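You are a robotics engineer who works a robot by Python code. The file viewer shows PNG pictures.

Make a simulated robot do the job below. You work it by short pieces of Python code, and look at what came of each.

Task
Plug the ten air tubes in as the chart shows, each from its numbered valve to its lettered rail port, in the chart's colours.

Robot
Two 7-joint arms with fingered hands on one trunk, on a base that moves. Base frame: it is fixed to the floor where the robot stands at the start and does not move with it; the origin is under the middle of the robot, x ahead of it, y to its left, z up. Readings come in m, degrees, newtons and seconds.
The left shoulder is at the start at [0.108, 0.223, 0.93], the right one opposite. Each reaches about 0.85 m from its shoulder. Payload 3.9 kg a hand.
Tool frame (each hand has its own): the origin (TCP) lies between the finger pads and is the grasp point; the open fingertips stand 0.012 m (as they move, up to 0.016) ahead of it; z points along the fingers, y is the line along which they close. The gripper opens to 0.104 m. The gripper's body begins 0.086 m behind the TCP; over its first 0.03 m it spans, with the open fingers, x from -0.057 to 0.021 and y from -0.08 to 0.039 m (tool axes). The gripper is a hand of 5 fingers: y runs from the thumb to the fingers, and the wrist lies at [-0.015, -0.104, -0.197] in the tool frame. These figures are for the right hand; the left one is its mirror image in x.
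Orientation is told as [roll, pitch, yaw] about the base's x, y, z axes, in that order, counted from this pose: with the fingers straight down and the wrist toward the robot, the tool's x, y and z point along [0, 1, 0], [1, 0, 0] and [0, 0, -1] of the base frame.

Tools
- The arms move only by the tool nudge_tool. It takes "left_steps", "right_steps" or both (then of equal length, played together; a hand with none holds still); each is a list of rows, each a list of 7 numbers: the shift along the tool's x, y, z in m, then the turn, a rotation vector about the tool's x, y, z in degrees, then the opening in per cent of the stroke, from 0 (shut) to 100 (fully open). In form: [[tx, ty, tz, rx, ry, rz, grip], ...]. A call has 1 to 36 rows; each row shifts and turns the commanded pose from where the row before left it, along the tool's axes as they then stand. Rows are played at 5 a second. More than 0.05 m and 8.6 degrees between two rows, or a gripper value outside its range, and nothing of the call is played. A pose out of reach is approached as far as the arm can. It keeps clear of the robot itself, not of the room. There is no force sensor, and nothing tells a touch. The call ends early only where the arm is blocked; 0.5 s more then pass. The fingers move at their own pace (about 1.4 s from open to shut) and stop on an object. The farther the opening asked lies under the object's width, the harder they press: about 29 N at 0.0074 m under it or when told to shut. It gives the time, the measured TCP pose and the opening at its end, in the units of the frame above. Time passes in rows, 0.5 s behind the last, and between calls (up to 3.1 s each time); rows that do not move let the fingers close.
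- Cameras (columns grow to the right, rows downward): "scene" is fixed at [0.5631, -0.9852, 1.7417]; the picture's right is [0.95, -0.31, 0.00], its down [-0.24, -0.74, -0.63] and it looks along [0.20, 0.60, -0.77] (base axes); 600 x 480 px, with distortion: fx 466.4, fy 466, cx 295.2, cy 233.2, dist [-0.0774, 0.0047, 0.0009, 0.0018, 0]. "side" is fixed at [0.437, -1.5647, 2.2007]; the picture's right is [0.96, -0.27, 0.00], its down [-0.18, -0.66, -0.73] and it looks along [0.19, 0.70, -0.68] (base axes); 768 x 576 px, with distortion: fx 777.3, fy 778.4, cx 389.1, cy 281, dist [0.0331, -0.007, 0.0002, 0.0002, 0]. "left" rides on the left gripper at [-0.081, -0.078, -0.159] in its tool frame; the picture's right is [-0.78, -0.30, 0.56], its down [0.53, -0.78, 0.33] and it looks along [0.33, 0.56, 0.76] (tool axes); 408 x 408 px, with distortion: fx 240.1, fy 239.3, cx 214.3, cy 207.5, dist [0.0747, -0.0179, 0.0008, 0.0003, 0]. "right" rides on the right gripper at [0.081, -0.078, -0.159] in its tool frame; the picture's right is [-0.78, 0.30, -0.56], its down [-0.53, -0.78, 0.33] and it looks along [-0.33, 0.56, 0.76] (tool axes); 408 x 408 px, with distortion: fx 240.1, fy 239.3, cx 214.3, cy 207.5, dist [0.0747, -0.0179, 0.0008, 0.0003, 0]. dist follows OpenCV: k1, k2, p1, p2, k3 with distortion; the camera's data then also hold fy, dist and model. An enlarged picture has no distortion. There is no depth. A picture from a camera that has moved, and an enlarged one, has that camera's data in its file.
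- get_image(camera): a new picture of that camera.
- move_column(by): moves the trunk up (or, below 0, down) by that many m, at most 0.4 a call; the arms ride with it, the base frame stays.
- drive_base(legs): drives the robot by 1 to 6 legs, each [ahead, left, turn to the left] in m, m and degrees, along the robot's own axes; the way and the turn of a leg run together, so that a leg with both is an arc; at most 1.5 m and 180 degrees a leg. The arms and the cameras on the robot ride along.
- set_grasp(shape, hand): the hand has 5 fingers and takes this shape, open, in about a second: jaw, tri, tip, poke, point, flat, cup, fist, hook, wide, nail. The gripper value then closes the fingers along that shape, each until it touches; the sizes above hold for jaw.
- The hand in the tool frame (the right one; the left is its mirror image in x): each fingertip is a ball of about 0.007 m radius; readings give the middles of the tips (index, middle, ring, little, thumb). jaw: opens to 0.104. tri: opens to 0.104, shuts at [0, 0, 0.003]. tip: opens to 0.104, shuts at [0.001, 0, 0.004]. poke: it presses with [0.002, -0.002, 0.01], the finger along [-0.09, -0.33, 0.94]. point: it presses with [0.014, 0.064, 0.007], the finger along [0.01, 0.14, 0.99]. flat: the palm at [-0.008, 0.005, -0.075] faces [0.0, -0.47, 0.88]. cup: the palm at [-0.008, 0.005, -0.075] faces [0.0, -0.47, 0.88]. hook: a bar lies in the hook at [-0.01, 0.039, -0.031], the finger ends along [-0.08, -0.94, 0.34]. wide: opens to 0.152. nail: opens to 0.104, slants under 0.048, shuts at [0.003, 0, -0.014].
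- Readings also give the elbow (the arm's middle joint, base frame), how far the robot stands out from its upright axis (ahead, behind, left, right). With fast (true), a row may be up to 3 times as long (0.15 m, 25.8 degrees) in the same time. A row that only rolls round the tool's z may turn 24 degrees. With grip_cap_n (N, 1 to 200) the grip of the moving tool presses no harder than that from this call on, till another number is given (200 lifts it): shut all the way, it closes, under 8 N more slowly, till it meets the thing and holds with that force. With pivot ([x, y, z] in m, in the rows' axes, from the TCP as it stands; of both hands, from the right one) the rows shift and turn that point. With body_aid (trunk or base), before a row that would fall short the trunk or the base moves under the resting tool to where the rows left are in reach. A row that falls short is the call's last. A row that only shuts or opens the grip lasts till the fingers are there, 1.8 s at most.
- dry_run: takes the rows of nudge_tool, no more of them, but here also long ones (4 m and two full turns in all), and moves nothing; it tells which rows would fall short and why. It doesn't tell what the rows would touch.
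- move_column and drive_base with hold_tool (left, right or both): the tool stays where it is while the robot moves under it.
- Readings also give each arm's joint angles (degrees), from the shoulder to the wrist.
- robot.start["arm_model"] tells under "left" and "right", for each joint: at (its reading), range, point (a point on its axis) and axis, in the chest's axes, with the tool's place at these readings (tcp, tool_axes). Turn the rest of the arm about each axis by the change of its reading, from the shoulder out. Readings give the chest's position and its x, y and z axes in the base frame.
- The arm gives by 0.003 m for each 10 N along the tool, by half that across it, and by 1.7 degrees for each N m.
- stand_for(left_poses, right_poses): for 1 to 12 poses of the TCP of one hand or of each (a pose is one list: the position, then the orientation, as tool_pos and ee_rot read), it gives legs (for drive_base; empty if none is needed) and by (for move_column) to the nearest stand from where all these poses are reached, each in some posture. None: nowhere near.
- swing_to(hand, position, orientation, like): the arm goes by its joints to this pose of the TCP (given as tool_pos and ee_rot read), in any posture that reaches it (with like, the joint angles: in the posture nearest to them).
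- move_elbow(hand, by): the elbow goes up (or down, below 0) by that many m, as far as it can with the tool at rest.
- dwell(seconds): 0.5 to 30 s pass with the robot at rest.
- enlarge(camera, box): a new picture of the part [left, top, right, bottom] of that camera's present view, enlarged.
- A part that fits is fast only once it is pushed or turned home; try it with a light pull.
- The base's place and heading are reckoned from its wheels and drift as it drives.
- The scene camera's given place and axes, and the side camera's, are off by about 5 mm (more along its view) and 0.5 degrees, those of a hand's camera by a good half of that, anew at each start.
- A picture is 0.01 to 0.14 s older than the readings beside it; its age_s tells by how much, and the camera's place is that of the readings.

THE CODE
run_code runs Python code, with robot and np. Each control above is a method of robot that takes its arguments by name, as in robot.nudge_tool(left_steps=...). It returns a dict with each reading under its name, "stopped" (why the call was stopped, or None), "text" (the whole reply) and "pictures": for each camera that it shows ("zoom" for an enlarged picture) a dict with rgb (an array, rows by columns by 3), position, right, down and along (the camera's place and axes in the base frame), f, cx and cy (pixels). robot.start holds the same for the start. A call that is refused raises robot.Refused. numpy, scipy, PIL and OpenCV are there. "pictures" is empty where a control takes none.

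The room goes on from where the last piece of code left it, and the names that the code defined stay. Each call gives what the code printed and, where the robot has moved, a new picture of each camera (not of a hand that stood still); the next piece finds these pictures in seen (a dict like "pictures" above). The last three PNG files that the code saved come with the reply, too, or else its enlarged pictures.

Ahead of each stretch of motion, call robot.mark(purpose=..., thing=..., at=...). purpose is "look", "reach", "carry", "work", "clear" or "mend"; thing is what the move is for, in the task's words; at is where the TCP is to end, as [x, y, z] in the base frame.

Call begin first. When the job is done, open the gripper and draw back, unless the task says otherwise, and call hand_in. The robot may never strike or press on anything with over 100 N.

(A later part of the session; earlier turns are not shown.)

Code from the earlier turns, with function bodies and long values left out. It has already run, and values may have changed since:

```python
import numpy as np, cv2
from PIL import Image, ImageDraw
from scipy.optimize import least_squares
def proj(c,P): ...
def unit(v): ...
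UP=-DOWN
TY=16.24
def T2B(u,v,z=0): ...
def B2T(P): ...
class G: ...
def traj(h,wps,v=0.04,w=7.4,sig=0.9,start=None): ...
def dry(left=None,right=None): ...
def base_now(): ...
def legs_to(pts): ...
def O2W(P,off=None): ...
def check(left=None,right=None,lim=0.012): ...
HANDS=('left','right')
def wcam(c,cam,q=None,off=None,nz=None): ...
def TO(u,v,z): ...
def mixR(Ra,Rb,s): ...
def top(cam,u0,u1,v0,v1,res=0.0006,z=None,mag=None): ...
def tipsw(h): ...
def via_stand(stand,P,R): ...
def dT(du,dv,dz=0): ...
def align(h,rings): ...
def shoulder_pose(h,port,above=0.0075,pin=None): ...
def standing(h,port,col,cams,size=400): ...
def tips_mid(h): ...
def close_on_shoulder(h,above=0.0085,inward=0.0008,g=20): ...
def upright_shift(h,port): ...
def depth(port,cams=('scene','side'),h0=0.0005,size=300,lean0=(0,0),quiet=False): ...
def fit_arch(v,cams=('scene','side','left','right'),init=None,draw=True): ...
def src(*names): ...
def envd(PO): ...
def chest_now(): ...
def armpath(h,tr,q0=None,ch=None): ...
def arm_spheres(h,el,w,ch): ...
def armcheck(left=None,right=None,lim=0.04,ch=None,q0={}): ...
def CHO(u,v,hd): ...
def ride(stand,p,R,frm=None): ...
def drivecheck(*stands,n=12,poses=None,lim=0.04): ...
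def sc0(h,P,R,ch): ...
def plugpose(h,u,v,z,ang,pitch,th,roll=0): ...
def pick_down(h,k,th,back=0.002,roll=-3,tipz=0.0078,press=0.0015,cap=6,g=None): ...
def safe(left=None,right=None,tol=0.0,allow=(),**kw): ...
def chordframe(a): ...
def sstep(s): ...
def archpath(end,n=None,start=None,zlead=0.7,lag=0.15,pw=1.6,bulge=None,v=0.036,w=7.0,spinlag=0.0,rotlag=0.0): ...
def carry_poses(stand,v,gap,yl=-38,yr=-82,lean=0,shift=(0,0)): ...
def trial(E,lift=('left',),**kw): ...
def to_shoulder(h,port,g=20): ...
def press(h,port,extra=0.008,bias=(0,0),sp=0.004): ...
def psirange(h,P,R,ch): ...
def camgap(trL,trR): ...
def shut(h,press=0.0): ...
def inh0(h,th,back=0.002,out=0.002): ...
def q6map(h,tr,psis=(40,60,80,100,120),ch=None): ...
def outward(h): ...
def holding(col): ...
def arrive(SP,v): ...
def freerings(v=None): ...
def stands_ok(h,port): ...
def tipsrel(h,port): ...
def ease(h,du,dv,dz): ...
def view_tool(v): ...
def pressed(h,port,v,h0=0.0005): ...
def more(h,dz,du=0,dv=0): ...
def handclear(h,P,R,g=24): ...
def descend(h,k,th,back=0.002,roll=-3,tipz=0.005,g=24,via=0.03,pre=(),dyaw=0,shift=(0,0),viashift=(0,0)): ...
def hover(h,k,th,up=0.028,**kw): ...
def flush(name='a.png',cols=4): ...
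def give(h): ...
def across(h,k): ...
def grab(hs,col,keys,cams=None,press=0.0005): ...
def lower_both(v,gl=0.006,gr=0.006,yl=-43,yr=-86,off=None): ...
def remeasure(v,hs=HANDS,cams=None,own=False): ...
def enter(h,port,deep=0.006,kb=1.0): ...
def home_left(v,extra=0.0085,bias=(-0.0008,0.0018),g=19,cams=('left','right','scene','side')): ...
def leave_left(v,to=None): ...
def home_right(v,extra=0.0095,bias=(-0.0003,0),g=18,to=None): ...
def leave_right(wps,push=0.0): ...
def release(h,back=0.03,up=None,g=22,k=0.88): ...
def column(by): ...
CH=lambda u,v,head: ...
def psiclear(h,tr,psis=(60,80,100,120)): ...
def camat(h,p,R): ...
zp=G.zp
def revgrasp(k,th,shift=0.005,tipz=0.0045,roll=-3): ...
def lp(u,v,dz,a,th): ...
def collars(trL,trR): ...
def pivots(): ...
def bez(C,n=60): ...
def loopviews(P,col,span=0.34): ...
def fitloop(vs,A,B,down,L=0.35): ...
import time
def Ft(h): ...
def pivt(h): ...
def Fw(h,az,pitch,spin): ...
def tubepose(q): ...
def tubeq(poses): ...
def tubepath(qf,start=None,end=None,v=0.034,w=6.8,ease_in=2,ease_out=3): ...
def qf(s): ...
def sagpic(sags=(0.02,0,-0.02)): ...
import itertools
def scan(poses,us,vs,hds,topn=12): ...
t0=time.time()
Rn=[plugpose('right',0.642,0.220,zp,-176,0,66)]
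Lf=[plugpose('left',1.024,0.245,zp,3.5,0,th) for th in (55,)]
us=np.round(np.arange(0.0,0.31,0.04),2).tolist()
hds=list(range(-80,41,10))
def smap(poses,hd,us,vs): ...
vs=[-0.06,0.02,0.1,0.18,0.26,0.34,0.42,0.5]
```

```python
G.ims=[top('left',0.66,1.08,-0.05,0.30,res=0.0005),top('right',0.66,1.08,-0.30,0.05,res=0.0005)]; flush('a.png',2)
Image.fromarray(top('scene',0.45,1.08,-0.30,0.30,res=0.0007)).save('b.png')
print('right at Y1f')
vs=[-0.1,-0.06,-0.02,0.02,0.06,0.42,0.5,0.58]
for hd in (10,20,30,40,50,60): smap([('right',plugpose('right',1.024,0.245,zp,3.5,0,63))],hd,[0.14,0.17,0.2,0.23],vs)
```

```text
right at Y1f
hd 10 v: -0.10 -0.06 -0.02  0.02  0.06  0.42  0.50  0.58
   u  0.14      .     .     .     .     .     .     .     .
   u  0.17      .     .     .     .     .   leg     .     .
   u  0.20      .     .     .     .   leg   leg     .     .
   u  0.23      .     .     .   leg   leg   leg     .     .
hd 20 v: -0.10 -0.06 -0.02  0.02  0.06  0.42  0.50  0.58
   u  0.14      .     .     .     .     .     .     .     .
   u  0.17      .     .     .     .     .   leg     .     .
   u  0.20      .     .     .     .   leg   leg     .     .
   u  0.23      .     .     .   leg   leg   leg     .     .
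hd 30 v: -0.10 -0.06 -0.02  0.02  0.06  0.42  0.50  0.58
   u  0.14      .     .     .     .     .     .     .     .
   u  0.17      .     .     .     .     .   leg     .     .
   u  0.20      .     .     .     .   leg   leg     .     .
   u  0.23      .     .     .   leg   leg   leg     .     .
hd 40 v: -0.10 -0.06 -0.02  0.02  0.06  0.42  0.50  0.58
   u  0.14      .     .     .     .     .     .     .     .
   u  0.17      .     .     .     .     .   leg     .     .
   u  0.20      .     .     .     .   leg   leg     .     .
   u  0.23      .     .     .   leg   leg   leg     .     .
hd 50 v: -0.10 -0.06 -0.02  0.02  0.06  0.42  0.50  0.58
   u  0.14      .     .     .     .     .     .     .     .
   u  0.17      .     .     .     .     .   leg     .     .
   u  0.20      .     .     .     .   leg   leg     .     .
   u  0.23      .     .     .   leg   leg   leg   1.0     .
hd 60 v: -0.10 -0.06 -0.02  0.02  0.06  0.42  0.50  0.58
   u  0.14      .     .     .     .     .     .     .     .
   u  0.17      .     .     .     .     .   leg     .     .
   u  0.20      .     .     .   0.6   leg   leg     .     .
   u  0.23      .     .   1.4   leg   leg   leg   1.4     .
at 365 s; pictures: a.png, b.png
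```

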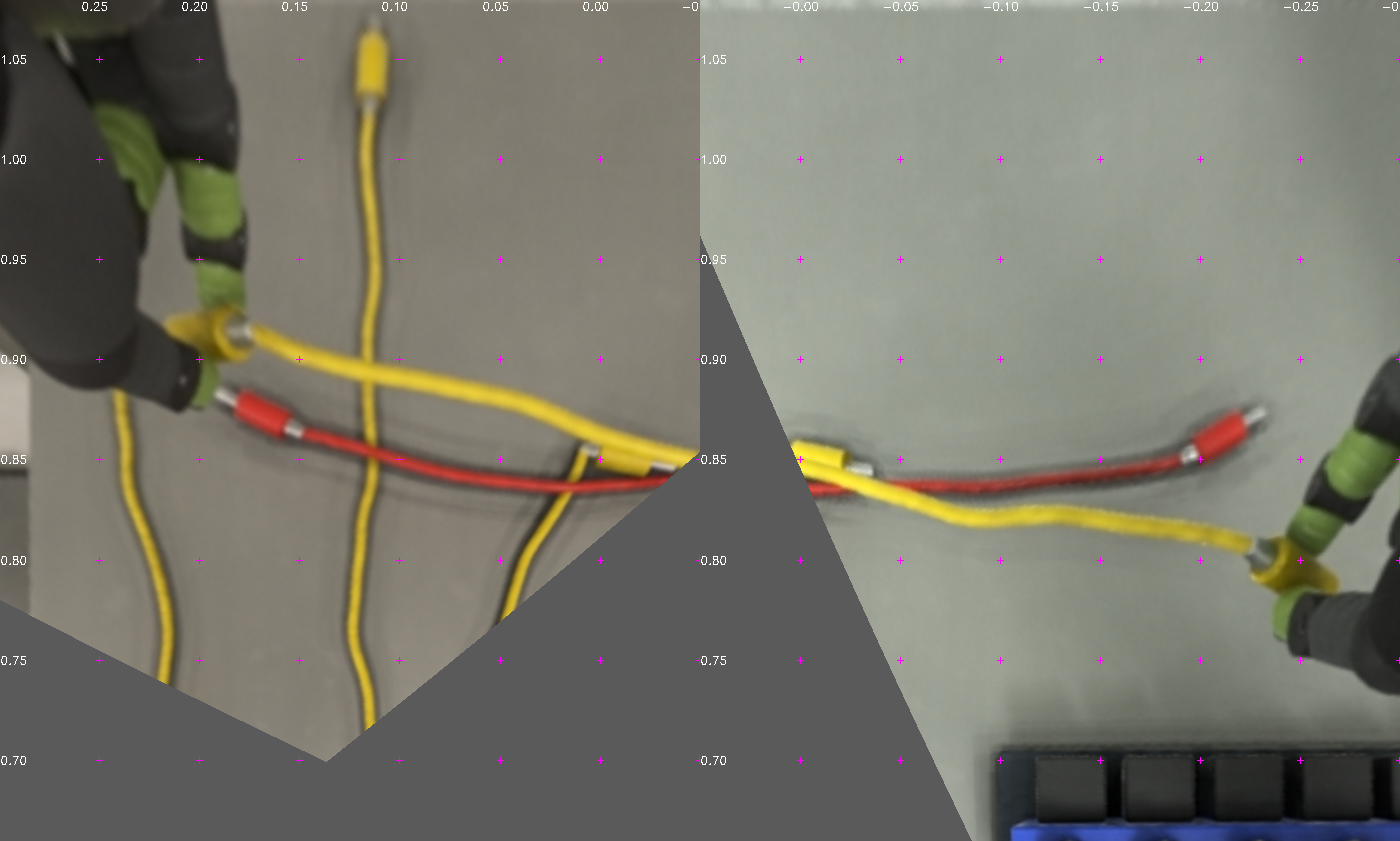

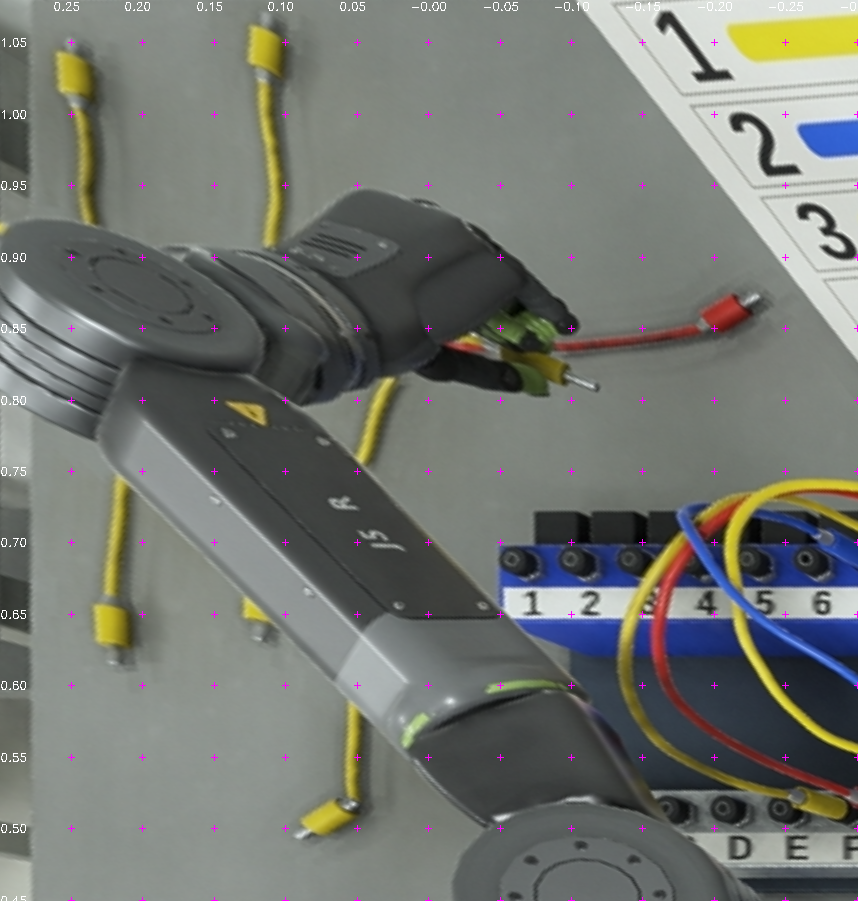

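```python
print(list(envd(np.array([[0.5,0.5,1.0]])).keys()))
cs=robot.get_image(camera='side')['pictures']['side']; cc=robot.get_image(camera='scene')['pictures']['scene']
G.ims=[]
for cam,c,box in (('side',cs,[0,0,400,300]),('scene',cc,[0,0,300,240])):
    z=robot.enlarge(camera=cam,box=box)['pictures']['zoom']; zw=wcam(z,cam); im=z['rgb'].copy()
    for zz,col in ((G.zt,(255,0,255)),(0.0,(0,255,255))):
        for u in np.arange(0,1.21,0.2):
            for v in np.arange(0.3,1.31,0.2):
                q=proj(zw,[T2B(u,v,zz)])[0]
                if 0<q[0]<im.shape[1] and 0<q[1]<im.shape[0]:
                    cv2.drawMarker(im,(int(q[0]),int(q[1])),col,0,6); cv2.putText(im,'%.1f,%.1f'%(u,v),(int(q[0])+3,int(q[1])-3),0,0.33,col)
    Image.fromarray(im).resize((1200,int(1200*im.shape[0]/im.shape[1])),Image.LANCZOS).save(cam+'.png')
```

```text
['table', 'valves', 'rail', 'ports', 'chart', 'arches']
at 365 s; pictures: side.png, scene.png
```

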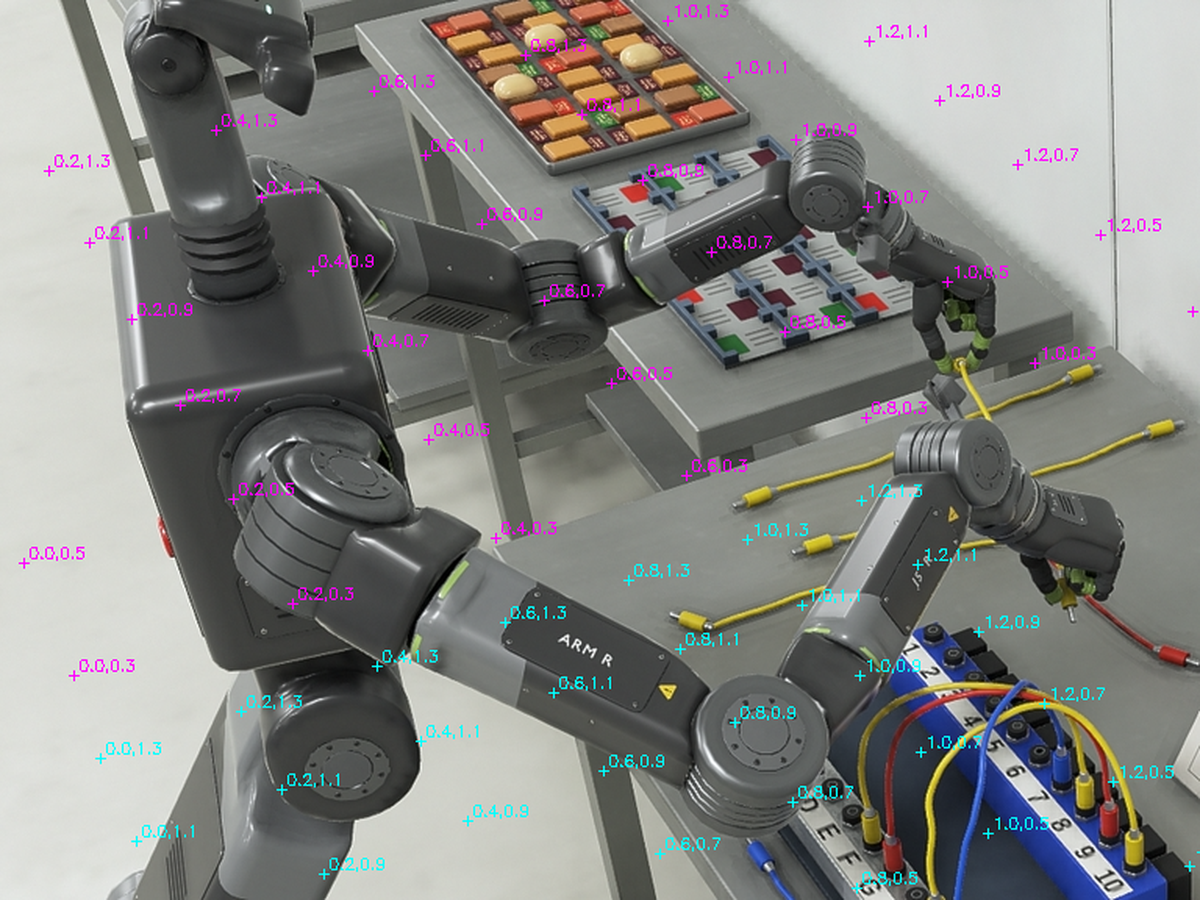

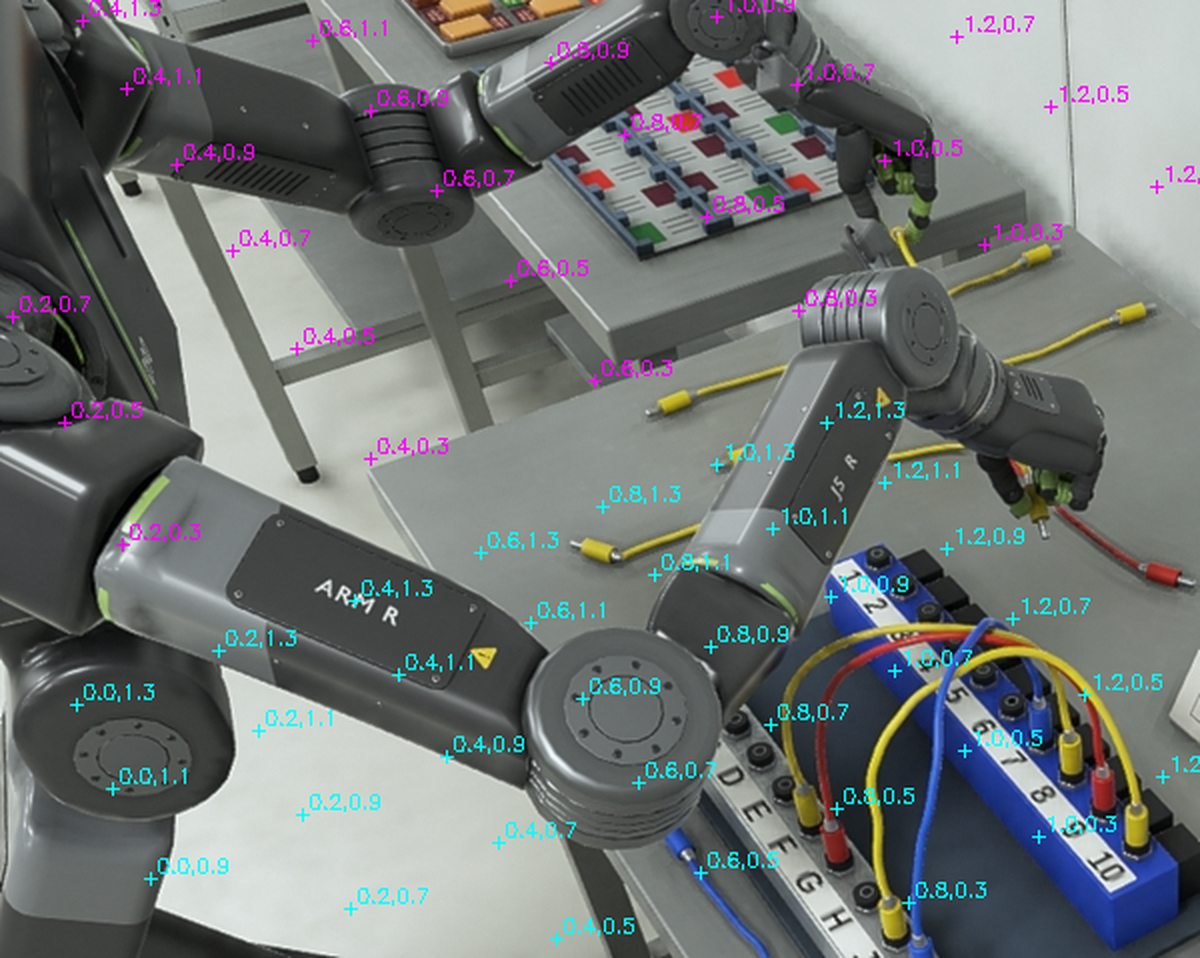

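```python
zs=wcam(robot.enlarge(camera='side',box=[0,0,400,300])['pictures']['zoom'],'side'); zc=wcam(robot.enlarge(camera='scene',box=[0,0,300,240])['pictures']['zoom'],'scene')
def tri2(a,b):
    o=[(zs,np.array(a)*768/1200),(zc,np.array(b)*600/1200)]
    f=lambda x:np.concatenate([proj(c,[x])[0]-uv for c,uv in o]); r=least_squares(f,T2B(0.7,0.5,0.85)); return B2T(r.x).round(3),np.abs(r.fun).max().round(1)
print('corner',tri2((699,432),(608,330)),'far corner',tri2((1072,313),(1025,190)),'tray corner',tri2((727,365),(641,256)),'our corner',tri2((494,549),(371,471)))
def scan2(poses,us,vs,hds,topn=15):
    out=[]
    for u,v,hd in itertools.product(us,vs,hds):
        if np.hypot(u-0.454,v-0.253)<0.33: continue
        ch=CH(u,v,hd); s=[]
        for h,a in poses:
            s.append(sc0(h,*a,ch))
            if s[-1]<0: break
        if min(s)>0: out.append((round(float(min(s)),2),u,v,hd))
    out.sort(reverse=True); print(len(out),out[:topn])
us=np.round(np.arange(0.18,0.37,0.02),2).tolist(); vs=np.round(np.arange(0.42,0.70,0.02),2).tolist(); hds=list(range(-80,-10,5))
for tl,tr_ in ((50,66),(58,66),(55,72),(62,72)):
    print(tl,tr_); scan2([('left',plugpose('left',1.024,0.245,zp,6,0,tl)),('right',plugpose('right',0.642,0.220,zp,-172,0,tr_))],us,vs,hds)
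```

```text
corner (array([0.639, 0.357, 0.857]), np.float64(0.2)) far corner (array([1.081, 0.359, 0.857]), np.float64(0.2)) tray corner (array([0.718, 0.469, 0.851]), np.float64(0.0)) our corner (array([0.397, 0.307, 0.834]), np.float64(0.4))
50 66
72 [(1.52, 0.36, 0.62, -45), (1.41, 0.36, 0.6, -45), (1.39, 0.36, 0.6, -40), (1.39, 0.34, 0.58, -40), (1.37, 0.36, 0.58, -40), (1.35, 0.36, 0.64, -50), (1.29, 0.36, 0.58, -45), (1.29, 0.34, 0.6, -45), (1.27, 0.36, 0.62, -50), (1.22, 0.36, 0.58, -35), (1.18, 0.36, 0.6, -50), (1.18, 0.34, 0.64, -50), (1.18, 0.34, 0.58, -45), (1.17, 0.32, 0.56, -40), (1.13, 0.36, 0.68, -55)]
58 66
62 [(1.41, 0.36, 0.6, -45), (1.37, 0.36, 0.58, -40), (1.35, 0.36, 0.64, -50), (1.29, 0.36, 0.58, -45), (1.28, 0.34, 0.6, -45), (1.27, 0.36, 0.62, -50), (1.25, 0.36, 0.62, -45), (1.18, 0.36, 0.6, -50), (1.18, 0.34, 0.58, -45), (1.1, 0.36, 0.66, -55), (1.08, 0.36, 0.58, -50), (1.08, 0.34, 0.62, -50), (1.04, 0.36, 0.64, -55), (1.02, 0.32, 0.58, -45), (1.0, 0.34, 0.6, -50)]
55 72
89 [(1.64, 0.36, 0.6, -45), (1.58, 0.36, 0.64, -50), (1.55, 0.36, 0.58, -40), (1.51, 0.36, 0.58, -45), (1.51, 0.34, 0.6, -45), (1.49, 0.36, 0.62, -50), (1.46, 0.36, 0.62, -45), (1.42, 0.34, 0.58, -45), (1.4, 0.36, 0.6, -50), (1.39, 0.36, 0.66, -55), (1.36, 0.34, 0.62, -50), (1.31, 0.36, 0.64, -55), (1.31, 0.36, 0.58, -50), (1.29, 0.32, 0.58, -45), (1.28, 0.34, 0.6, -50)]
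62 72
75 [(1.64, 0.36, 0.6, -45), (1.51, 0.36, 0.58, -45), (1.49, 0.36, 0.62, -50), (1.44, 0.36, 0.58, -40), (1.42, 0.34, 0.58, -45), (1.4, 0.36, 0.6, -50), (1.39, 0.36, 0.66, -55), (1.31, 0.36, 0.64, -55), (1.31, 0.36, 0.58, -50), (1.28, 0.34, 0.6, -50), (1.24, 0.36, 0.62, -55), (1.24, 0.34, 0.62, -50), (1.2, 0.36, 0.64, -50), (1.18, 0.34, 0.58, -50), (1.18, 0.32, 0.56, -45)]
at 365 s; pictures: 3250_zoom.png, 3251_zoom.png
```

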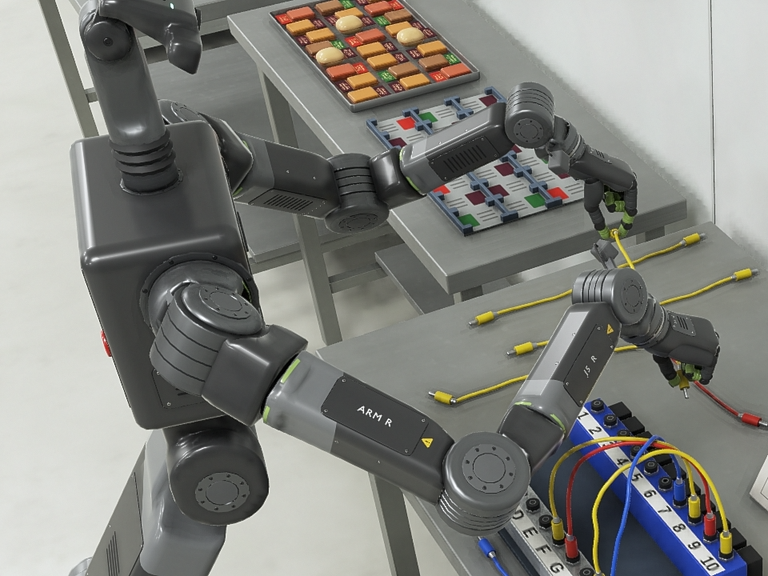

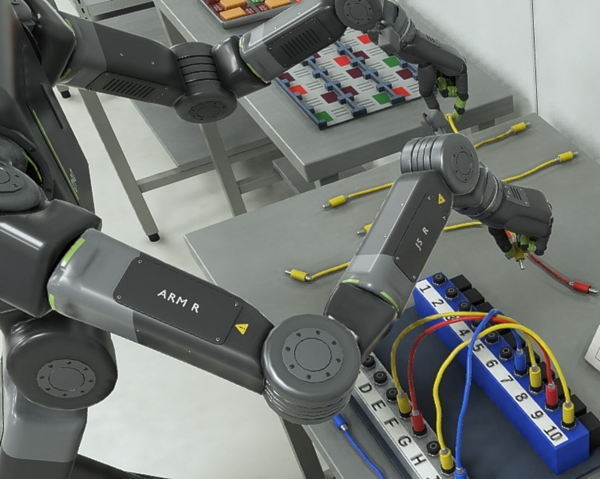

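```python
G.ims=[]
for cam,box in (('side',[140,90,280,195]),('scene',[90,50,200,138])):
    z=robot.enlarge(camera=cam,box=box)['pictures']['zoom']; globals()['z_'+cam]=wcam(z,cam)
    Image.fromarray(z['rgb']).resize((1200,int(1200*z['rgb'].shape[0]/z['rgb'].shape[1])),Image.LANCZOS).save(cam+'.png')
print(G.r.get('stands out'))
```

```text
[0.643, 0.327, 0.446, 0.469]
at 365 s; pictures: side.png, scene.png
```

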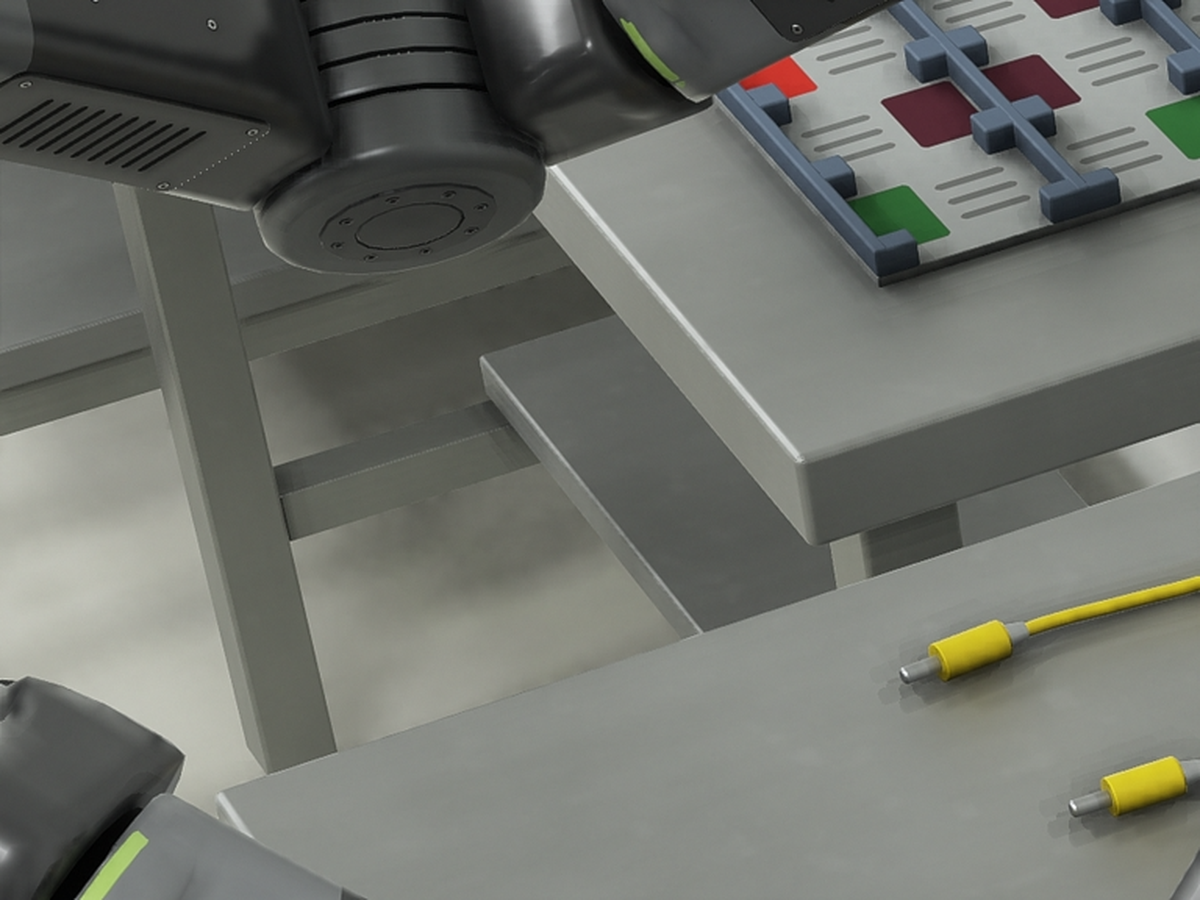

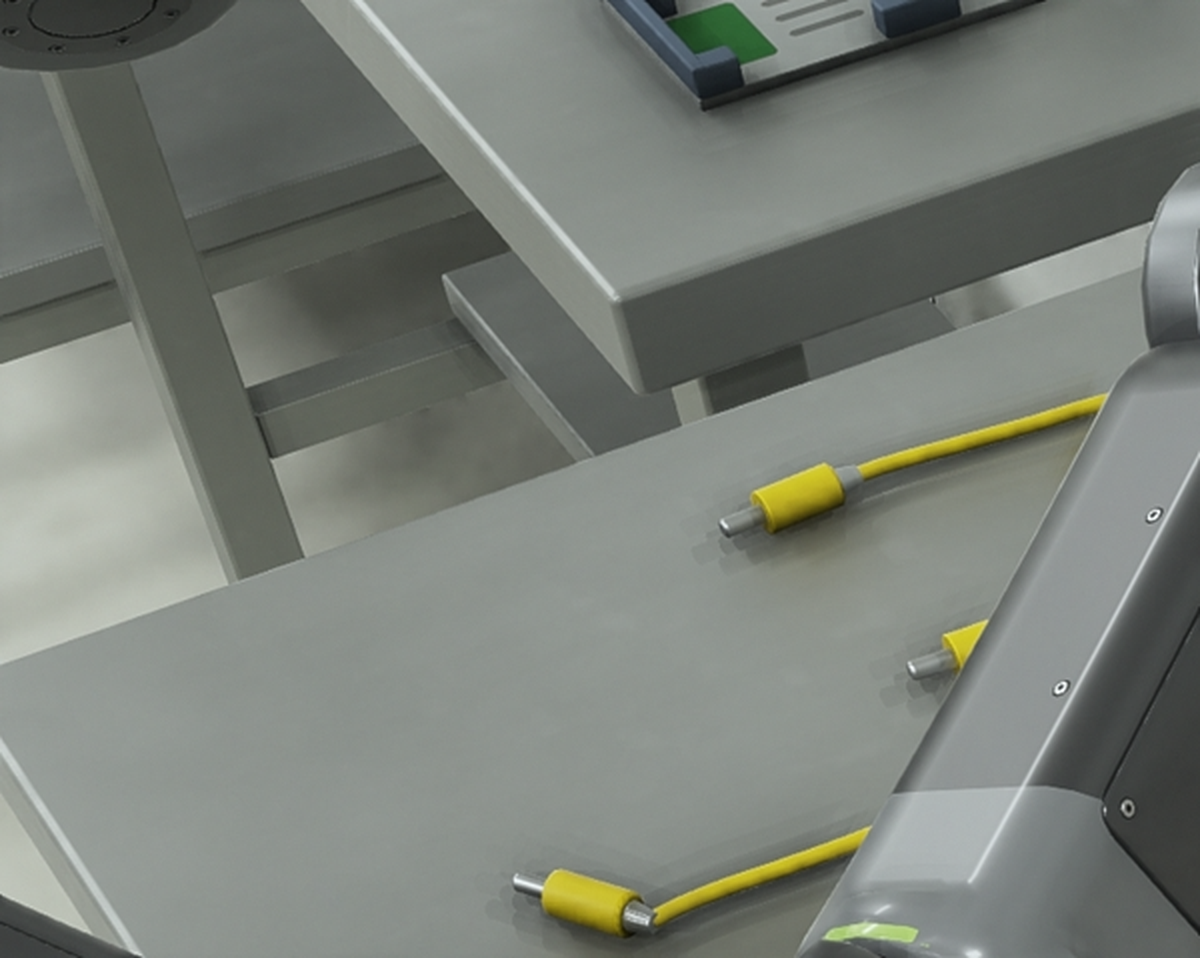

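```python
now=[G.cmd[h] for h in HANDS]; q0=tubeq(now)
azO=TY-np.degrees(G.off[2])
qd=np.r_[TO(0.772,-0.028,G.zp+0.0015),azO+90,0.3445,0,0,0,0,0]
def qf(s):
    a=min(1,s/0.7); a=1-(1-a)**2; q=q0+(qd-q0)*a
    q[2]=qd[2]+0.008+(q0[2]-qd[2]-0.008)*(1-s); return q
trs=tubepath(qf,start=now,ease_out=3)
endp=tubepose(qd)
for i,h in enumerate(HANDS):
    p,R=trs[i][-1][:2]; trs[i]+=[(p-UP*0.004,R,0),(p-UP*0.008,R,0)]
    print(h,B2T(O2W(trs[i][-1][0]+R@G.inh[h][0])).round(4))
print(len(trs[0]),collars(*trs)); camgap(*trs); check(*trs); armcheck(*trs); psiclear('right',trs[1]); o=dry(*trs)
```

```text
left [0.772  0.1632 0.859 ]
right [ 0.772  -0.2192  0.859 ]
12 [346, 346, 346, 345, 345, 345, 345, 344, 344, 344, 344, 344]
[202, 177, 144, 113, 83, 57, 36, 33, 33, 33, 33, 33]
check(12 rows): both hands cam/cam 34.0mm@8; left table itip 2.4mm@11; right table itip 5.0mm@11; left table idip 11.8mm@11
arms: right arches 14@11; both arms 34@8 | left end q [ 41  21 -54  85  -5 -96  38] elb [0.49 0.31 1.02] | right end q [ 59  19 -73  73  19 -71  39] elb [ 0.43 -0.33  1.08]
60 [38, 35, 32, 30, 30, 25, 19, 15, 13, 13, 12, 12]
80 [64, 65, 64, 60, 56, 52, 42, 32, 27, 25, 24, 23]
100 [93, 97, 98, 98, 94, 88, 78, 65, 57, 55, 53, 52]
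120 [117, 121, 126, 130, 131, 129, 118, 99, 84, 78, 74, 70]
dry(12 rows): every row is in reach
left fingertips at the last pose, as now bent (base frame): [[0.702, 0.385, 0.858], [0.695, 0.358, 0.912], [0.692, 0.366, 0.928], [0.689, 0.371, 0.939], [0.678, 0.381, 0.861]]
right fingertips at the last pose, as now bent (base frame): [[0.812, 0.022, 0.861], [0.796, 0.033, 0.919], [0.797, 0.02, 0.932], [0.799, 0.011, 0.942], [0.79, 0.014, 0.863]]
at 365 s; pictures: scene, side
```

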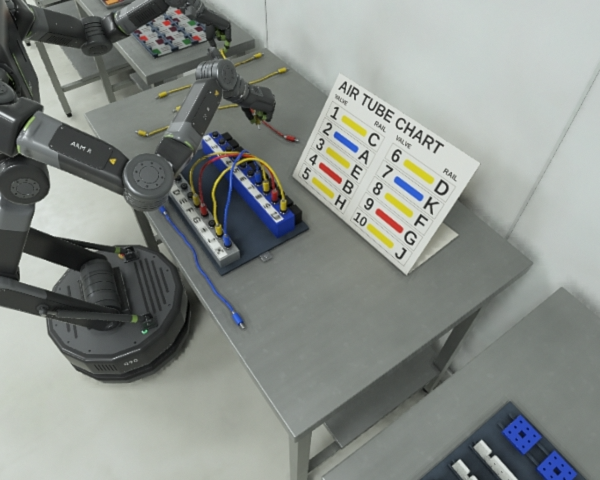

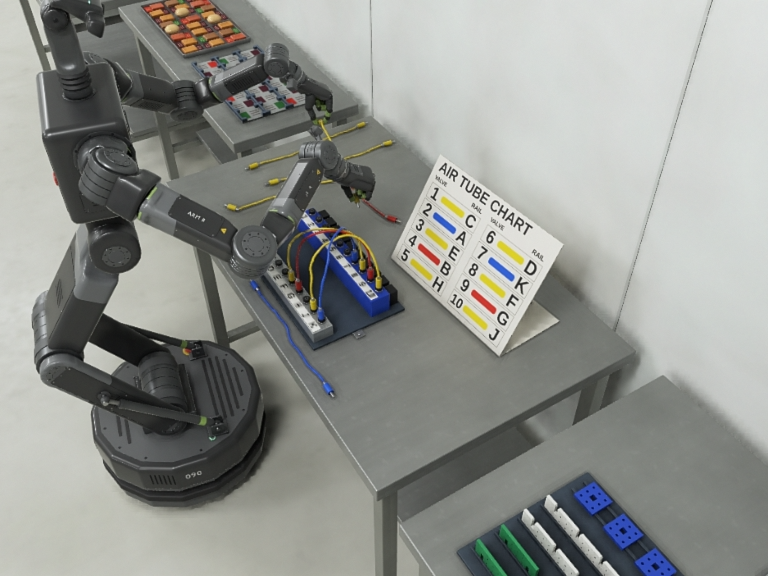

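```python
qd=np.r_[TO(0.795,-0.024,G.zp+0.001),azO+90,0.3445,0,0,0,0,0]
trs=tubepath(qf,start=now,ease_out=3)
for i,h in enumerate(HANDS):
    p,R=trs[i][-1][:2]; trs[i]+=[(p-UP*0.004,R,0),(p-UP*0.008,R,0)]
psiclear('right',trs[1],(60,80))
robot.mark(purpose='mend',thing='yellow air tube whose loop will not stand, set down for 5 to H',at=[float(x) for x in O2W(trs[0][-1][0])])
safe(*trs)
for h in HANDS: print(h,[round((t[2]-G.zt)*1000,1) for t in tipsw(h)])
G.ims=[top('left',0.70,0.92,-0.02,0.26,res=0.0003),top('right',0.70,0.92,-0.30,-0.02,res=0.0003)]; flush('a.png',2)
```

```text
60 [37, 34, 31, 31, 28, 25, 23, 19, 17, 17, 17, 16]
80 [64, 65, 63, 60, 58, 53, 44, 35, 30, 29, 28, 27]
check(12 rows): both hands cam/cam 34.0mm@8; left table itip 1.9mm@11; right table itip 4.5mm@11; left table idip 11.3mm@11
arms: right arches 18@11; both arms 34@8 | left end q [ 43  20 -53  79  -5 -92  37] elb [0.5  0.3  1.02] | right end q [ 61  15 -73  65  20 -68  38] elb [ 0.44 -0.32  1.09]
left T [0.7952 0.1766 0.8623] err mm [2.3 0.  0.5] deg 0.22 open 0.0074 q [ 42  19 -50  79  -7 -92  35] elb [0.49 0.3  1.02]
right T [ 0.8    -0.2014  0.8651] err mm [1.2 0.3 0.3] deg 0.13 open 0.0072 q [ 61  16 -75  66  21 -68  39] elb [ 0.44 -0.31  1.1 ]
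left [np.float64(7.8), np.float64(9.9)]
right [np.float64(10.5), np.float64(12.7)]
at 368 s; pictures: scene, right, left, side, a.png
```

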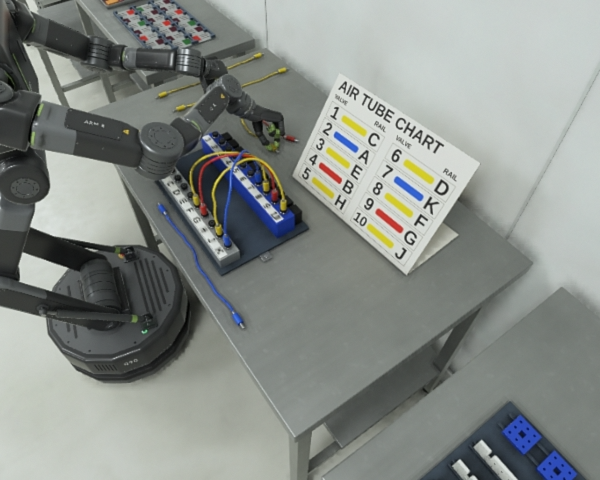

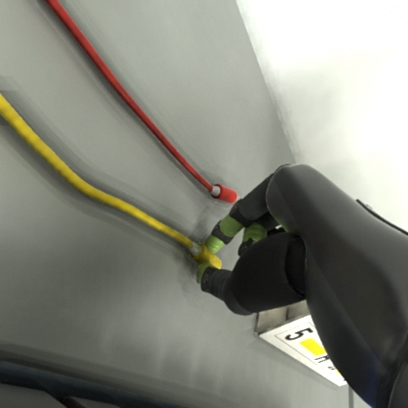

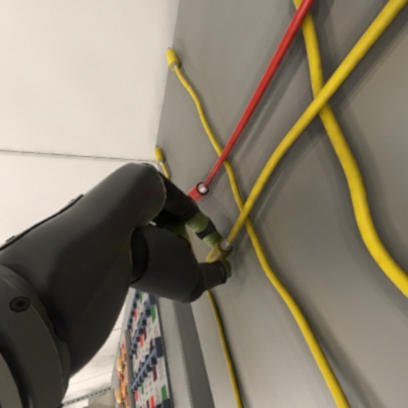

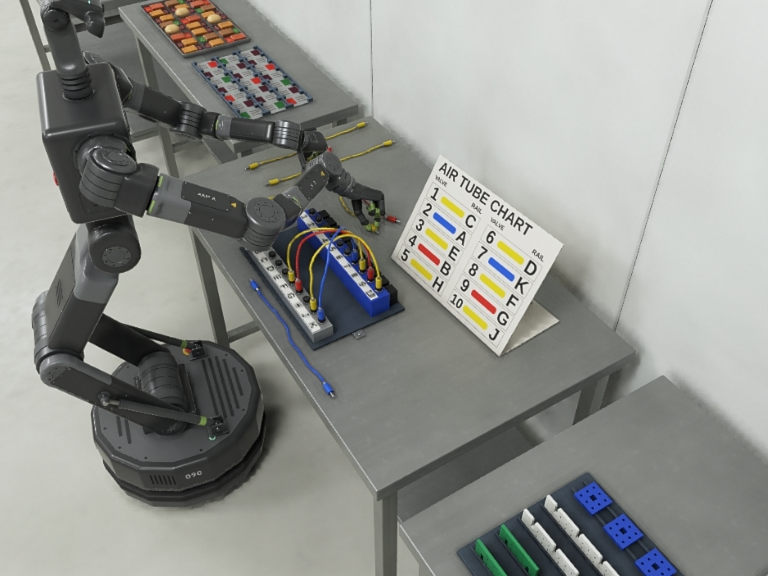

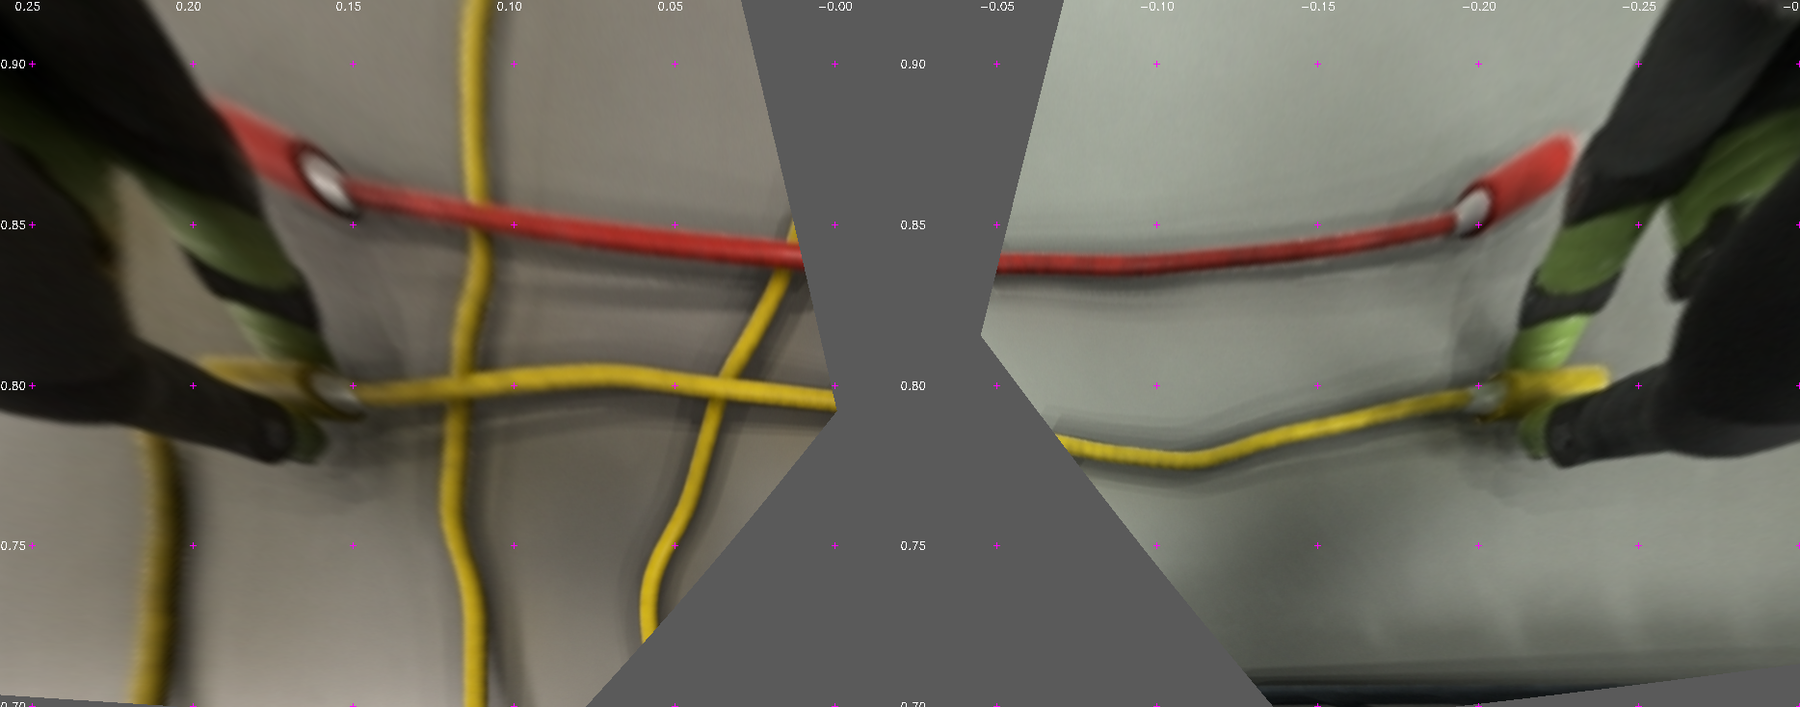

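```python
for SY in [(0.33,0.575,-42),(0.34,0.58,-42),(0.32,0.565,-42),(0.345,0.585,-43)]:
    ch=CH(*SY); print(SY,round(np.hypot(SY[0]-0.454,SY[1]-0.253),3))
    for tl,tr_ in ((55,64),(55,68)):
        print('   ',tl,tr_,psirange('left',*plugpose('left',1.024,0.245,zp,4,0,tl),ch),psirange('right',*plugpose('right',0.642,0.220,zp,-173,0,tr_),ch))
SY=(0.335,0.58,-42)
HP={'left':plugpose('left',1.015,0.245,zp+0.10,4,0,55,-3),'right':plugpose('right',0.635,0.225,zp+0.12,-173,0,65,-3)}
tp={h:via_stand(SY,*HP[h]) for h in HANDS}
trs=[]
for h in HANDS:
    p,R=G.cmd[h]; P2,R2=tp[h]; print(h,B2T(O2W(P2)).round(3))
    trs.append([(p,R,22)]+traj(h,[(p+UP*0.025,R,22,0.014),((p*0.75+P2*0.25)*[1,1,0]+UP*(P2[2]-0.02),mixR(R,R2,0.25),24),(P2,R2,24)],start=(p,R,22),sig=0.9))
print([len(t) for t in trs]); camgap(*trs); check(*trs); armcheck(*trs); psiclear('right',trs[1],(60,80)); o=dry(*trs)
```

```text
(0.33, 0.575, -42) 0.345
    55 64 (np.float64(1.4427336650236289), (-140, 140)) (np.float64(1.1150525682358676), (85, 140))
    55 68 (np.float64(1.4427336650236289), (-140, 140)) (np.float64(1.2680786175949266), (80, 140))
(0.34, 0.58, -42) 0.346
    55 64 (np.float64(1.640948595522419), (-140, 140)) (np.float64(1.241436283825677), (85, 140))
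    55 68 (np.float64(1.640948595522419), (-140, 140)) (np.float64(1.3968560867860087), (0, 140))
(0.32, 0.565, -42) 0.34
    55 64 (np.float64(1.4002045484468852), (-140, 140)) (np.float64(1.0213388629764855), (85, 140))
    55 68 (np.float64(1.4002045484468852), (-140, 140)) (np.float64(1.1926369284665592), (80, 140))
(0.345, 0.585, -43) 0.349
    55 64 (np.float64(1.8257574883716718), (-140, 140)) (np.float64(1.2402520768514667), (85, 140))
    55 68 (np.float64(1.8257574883716718), (-140, 140)) (np.float64(1.3961690626178513), (0, 140))
left [0.959 0.092 0.961]
right [ 0.647 -0.122  0.981]
[13, 13]
[33, 34, 34, 31, 22, 15, 12, 10, 12, 19, 29, 37, 39]
check(13 rows): left table itip 1.9mm@0; left table idip 11.3mm@0; right table itip 4.5mm@0; both hands cam/cam 10.6mm@7
arms: right arches 19@0; both arms 11@7; right joint margin 3@8 | left end q [ 60  18 -46  55  32 -48 -28] elb [0.55 0.28 1.1 ] | right end q [  96    0 -113   81   75 -108  111] elb [ 0.5  -0.24  1.27]
60 [16, 16, 17, 20, 27, 29, 31, 35, 40, 47, 55, 60, 61]
80 [27, 27, 29, 35, 46, 57, 62, 65, 69, 75, 81, 85, 86]
dry(13 rows): every row is in reach
left fingertips at the last pose, as now bent (base frame): [[0.9, 0.363, 0.958], [0.87, 0.353, 1.011], [0.874, 0.362, 1.026], [0.877, 0.367, 1.037], [0.881, 0.379, 0.958]]
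right fingertips at the last pose, as now bent (base frame): [[0.659, 0.069, 0.978], [0.657, 0.092, 1.034], [0.646, 0.084, 1.047], [0.641, 0.077, 1.058], [0.638, 0.081, 0.978]]
at 368 s; pictures: scene, side
```

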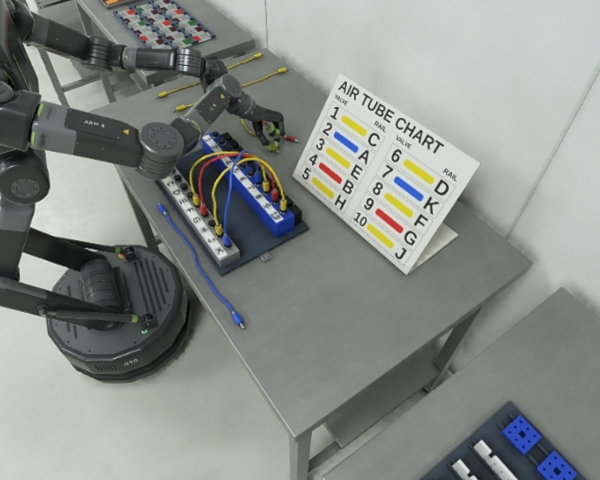

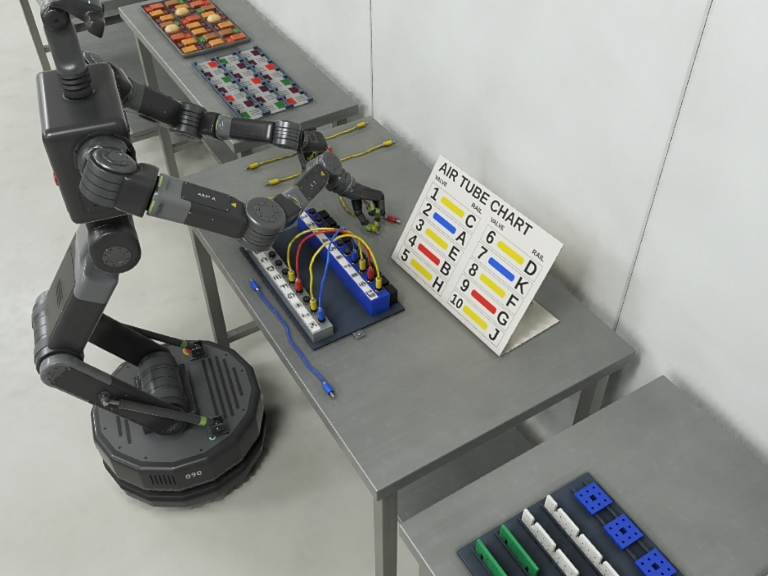

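```python
trs=[]
for h,b in (('left',(0.01,0.035)),('right',(0,-0.012))):
    p,R=G.cmd[h]; P2,R2=tp[h]
    trs.append([(p,R,22)]+traj(h,[(p+UP*0.025,R,22,0.014),((p*0.6+P2*0.4)*[1,1,0]+UP*(P2[2]-0.015)+dT(*b),mixR(R,R2,0.4),24),(P2,R2,24)],start=(p,R,22),sig=0.9))
camgap(*trs)
robot.mark(purpose='clear',thing='yellow air tube',at=[float(x) for x in O2W(trs[0][-1][0])])
safe(*trs)
path=[(0.11,0.17,-10),(0.11,0.34,-14),(0.20,0.51,-28),SY]
for a,b in zip([base_now()]+path,path):
    t=np.linspace(0,1,20)[:,None]; q=np.array(a[:2])*(1-t)+np.array(b[:2])*t; print(b,'leg %.3f'%np.hypot(q[:,0]-0.454,q[:,1]-0.253).min())
drivecheck(*path); print(legs_to(path))
Image.fromarray(top('side',0.58,1.10,-0.30,0.30,res=0.0006)).save('b.png')
```

```text
[33, 33, 33, 33, 32, 34, 36, 33, 27, 27, 32, 38, 39]
check(13 rows): left table itip 1.9mm@0; left table idip 11.3mm@0; right table itip 4.5mm@0; both hands cam/cam 27.4mm@9
arms: right arches 19@0; both arms 27@9; right joint margin 4@8 | left end q [ 60  18 -46  55  32 -48 -28] elb [0.55 0.28 1.1 ] | right end q [  96    0 -113   81   75 -108  111] elb [ 0.5  -0.24  1.27]
left T [0.9578 0.1046 0.9616] err mm [ 1.  -0.1  1. ] deg 0.20 open 0.022 q [ 62  20 -51  56  35 -47 -25] elb [0.55 0.3  1.1 ]
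right T [ 0.6472 -0.1111  0.9803] err mm [ 1.  -0.4 -0.6] deg 0.14 open 0.0225 q [  89    3 -103   82   65 -116  109] elb [ 0.5  -0.24  1.23]
(0.11, 0.17, -10) leg 0.331
(0.11, 0.34, -14) leg 0.344
(0.2, 0.51, -28) leg 0.345
(0.335, 0.58, -42) leg 0.345
drive: clear
[[-0.11979706040077268, 0.12569947225445055, 0.6608379033541674], [-0.03535216625875966, 0.1663188658162482, -3.999999999999999], [0.023157252487132816, 0.19143767387554012, -14.0], [0.07061070326150834, 0.13510932392301547, -14.0]]
at 373 s; pictures: scene, right, left, side, b.png
```

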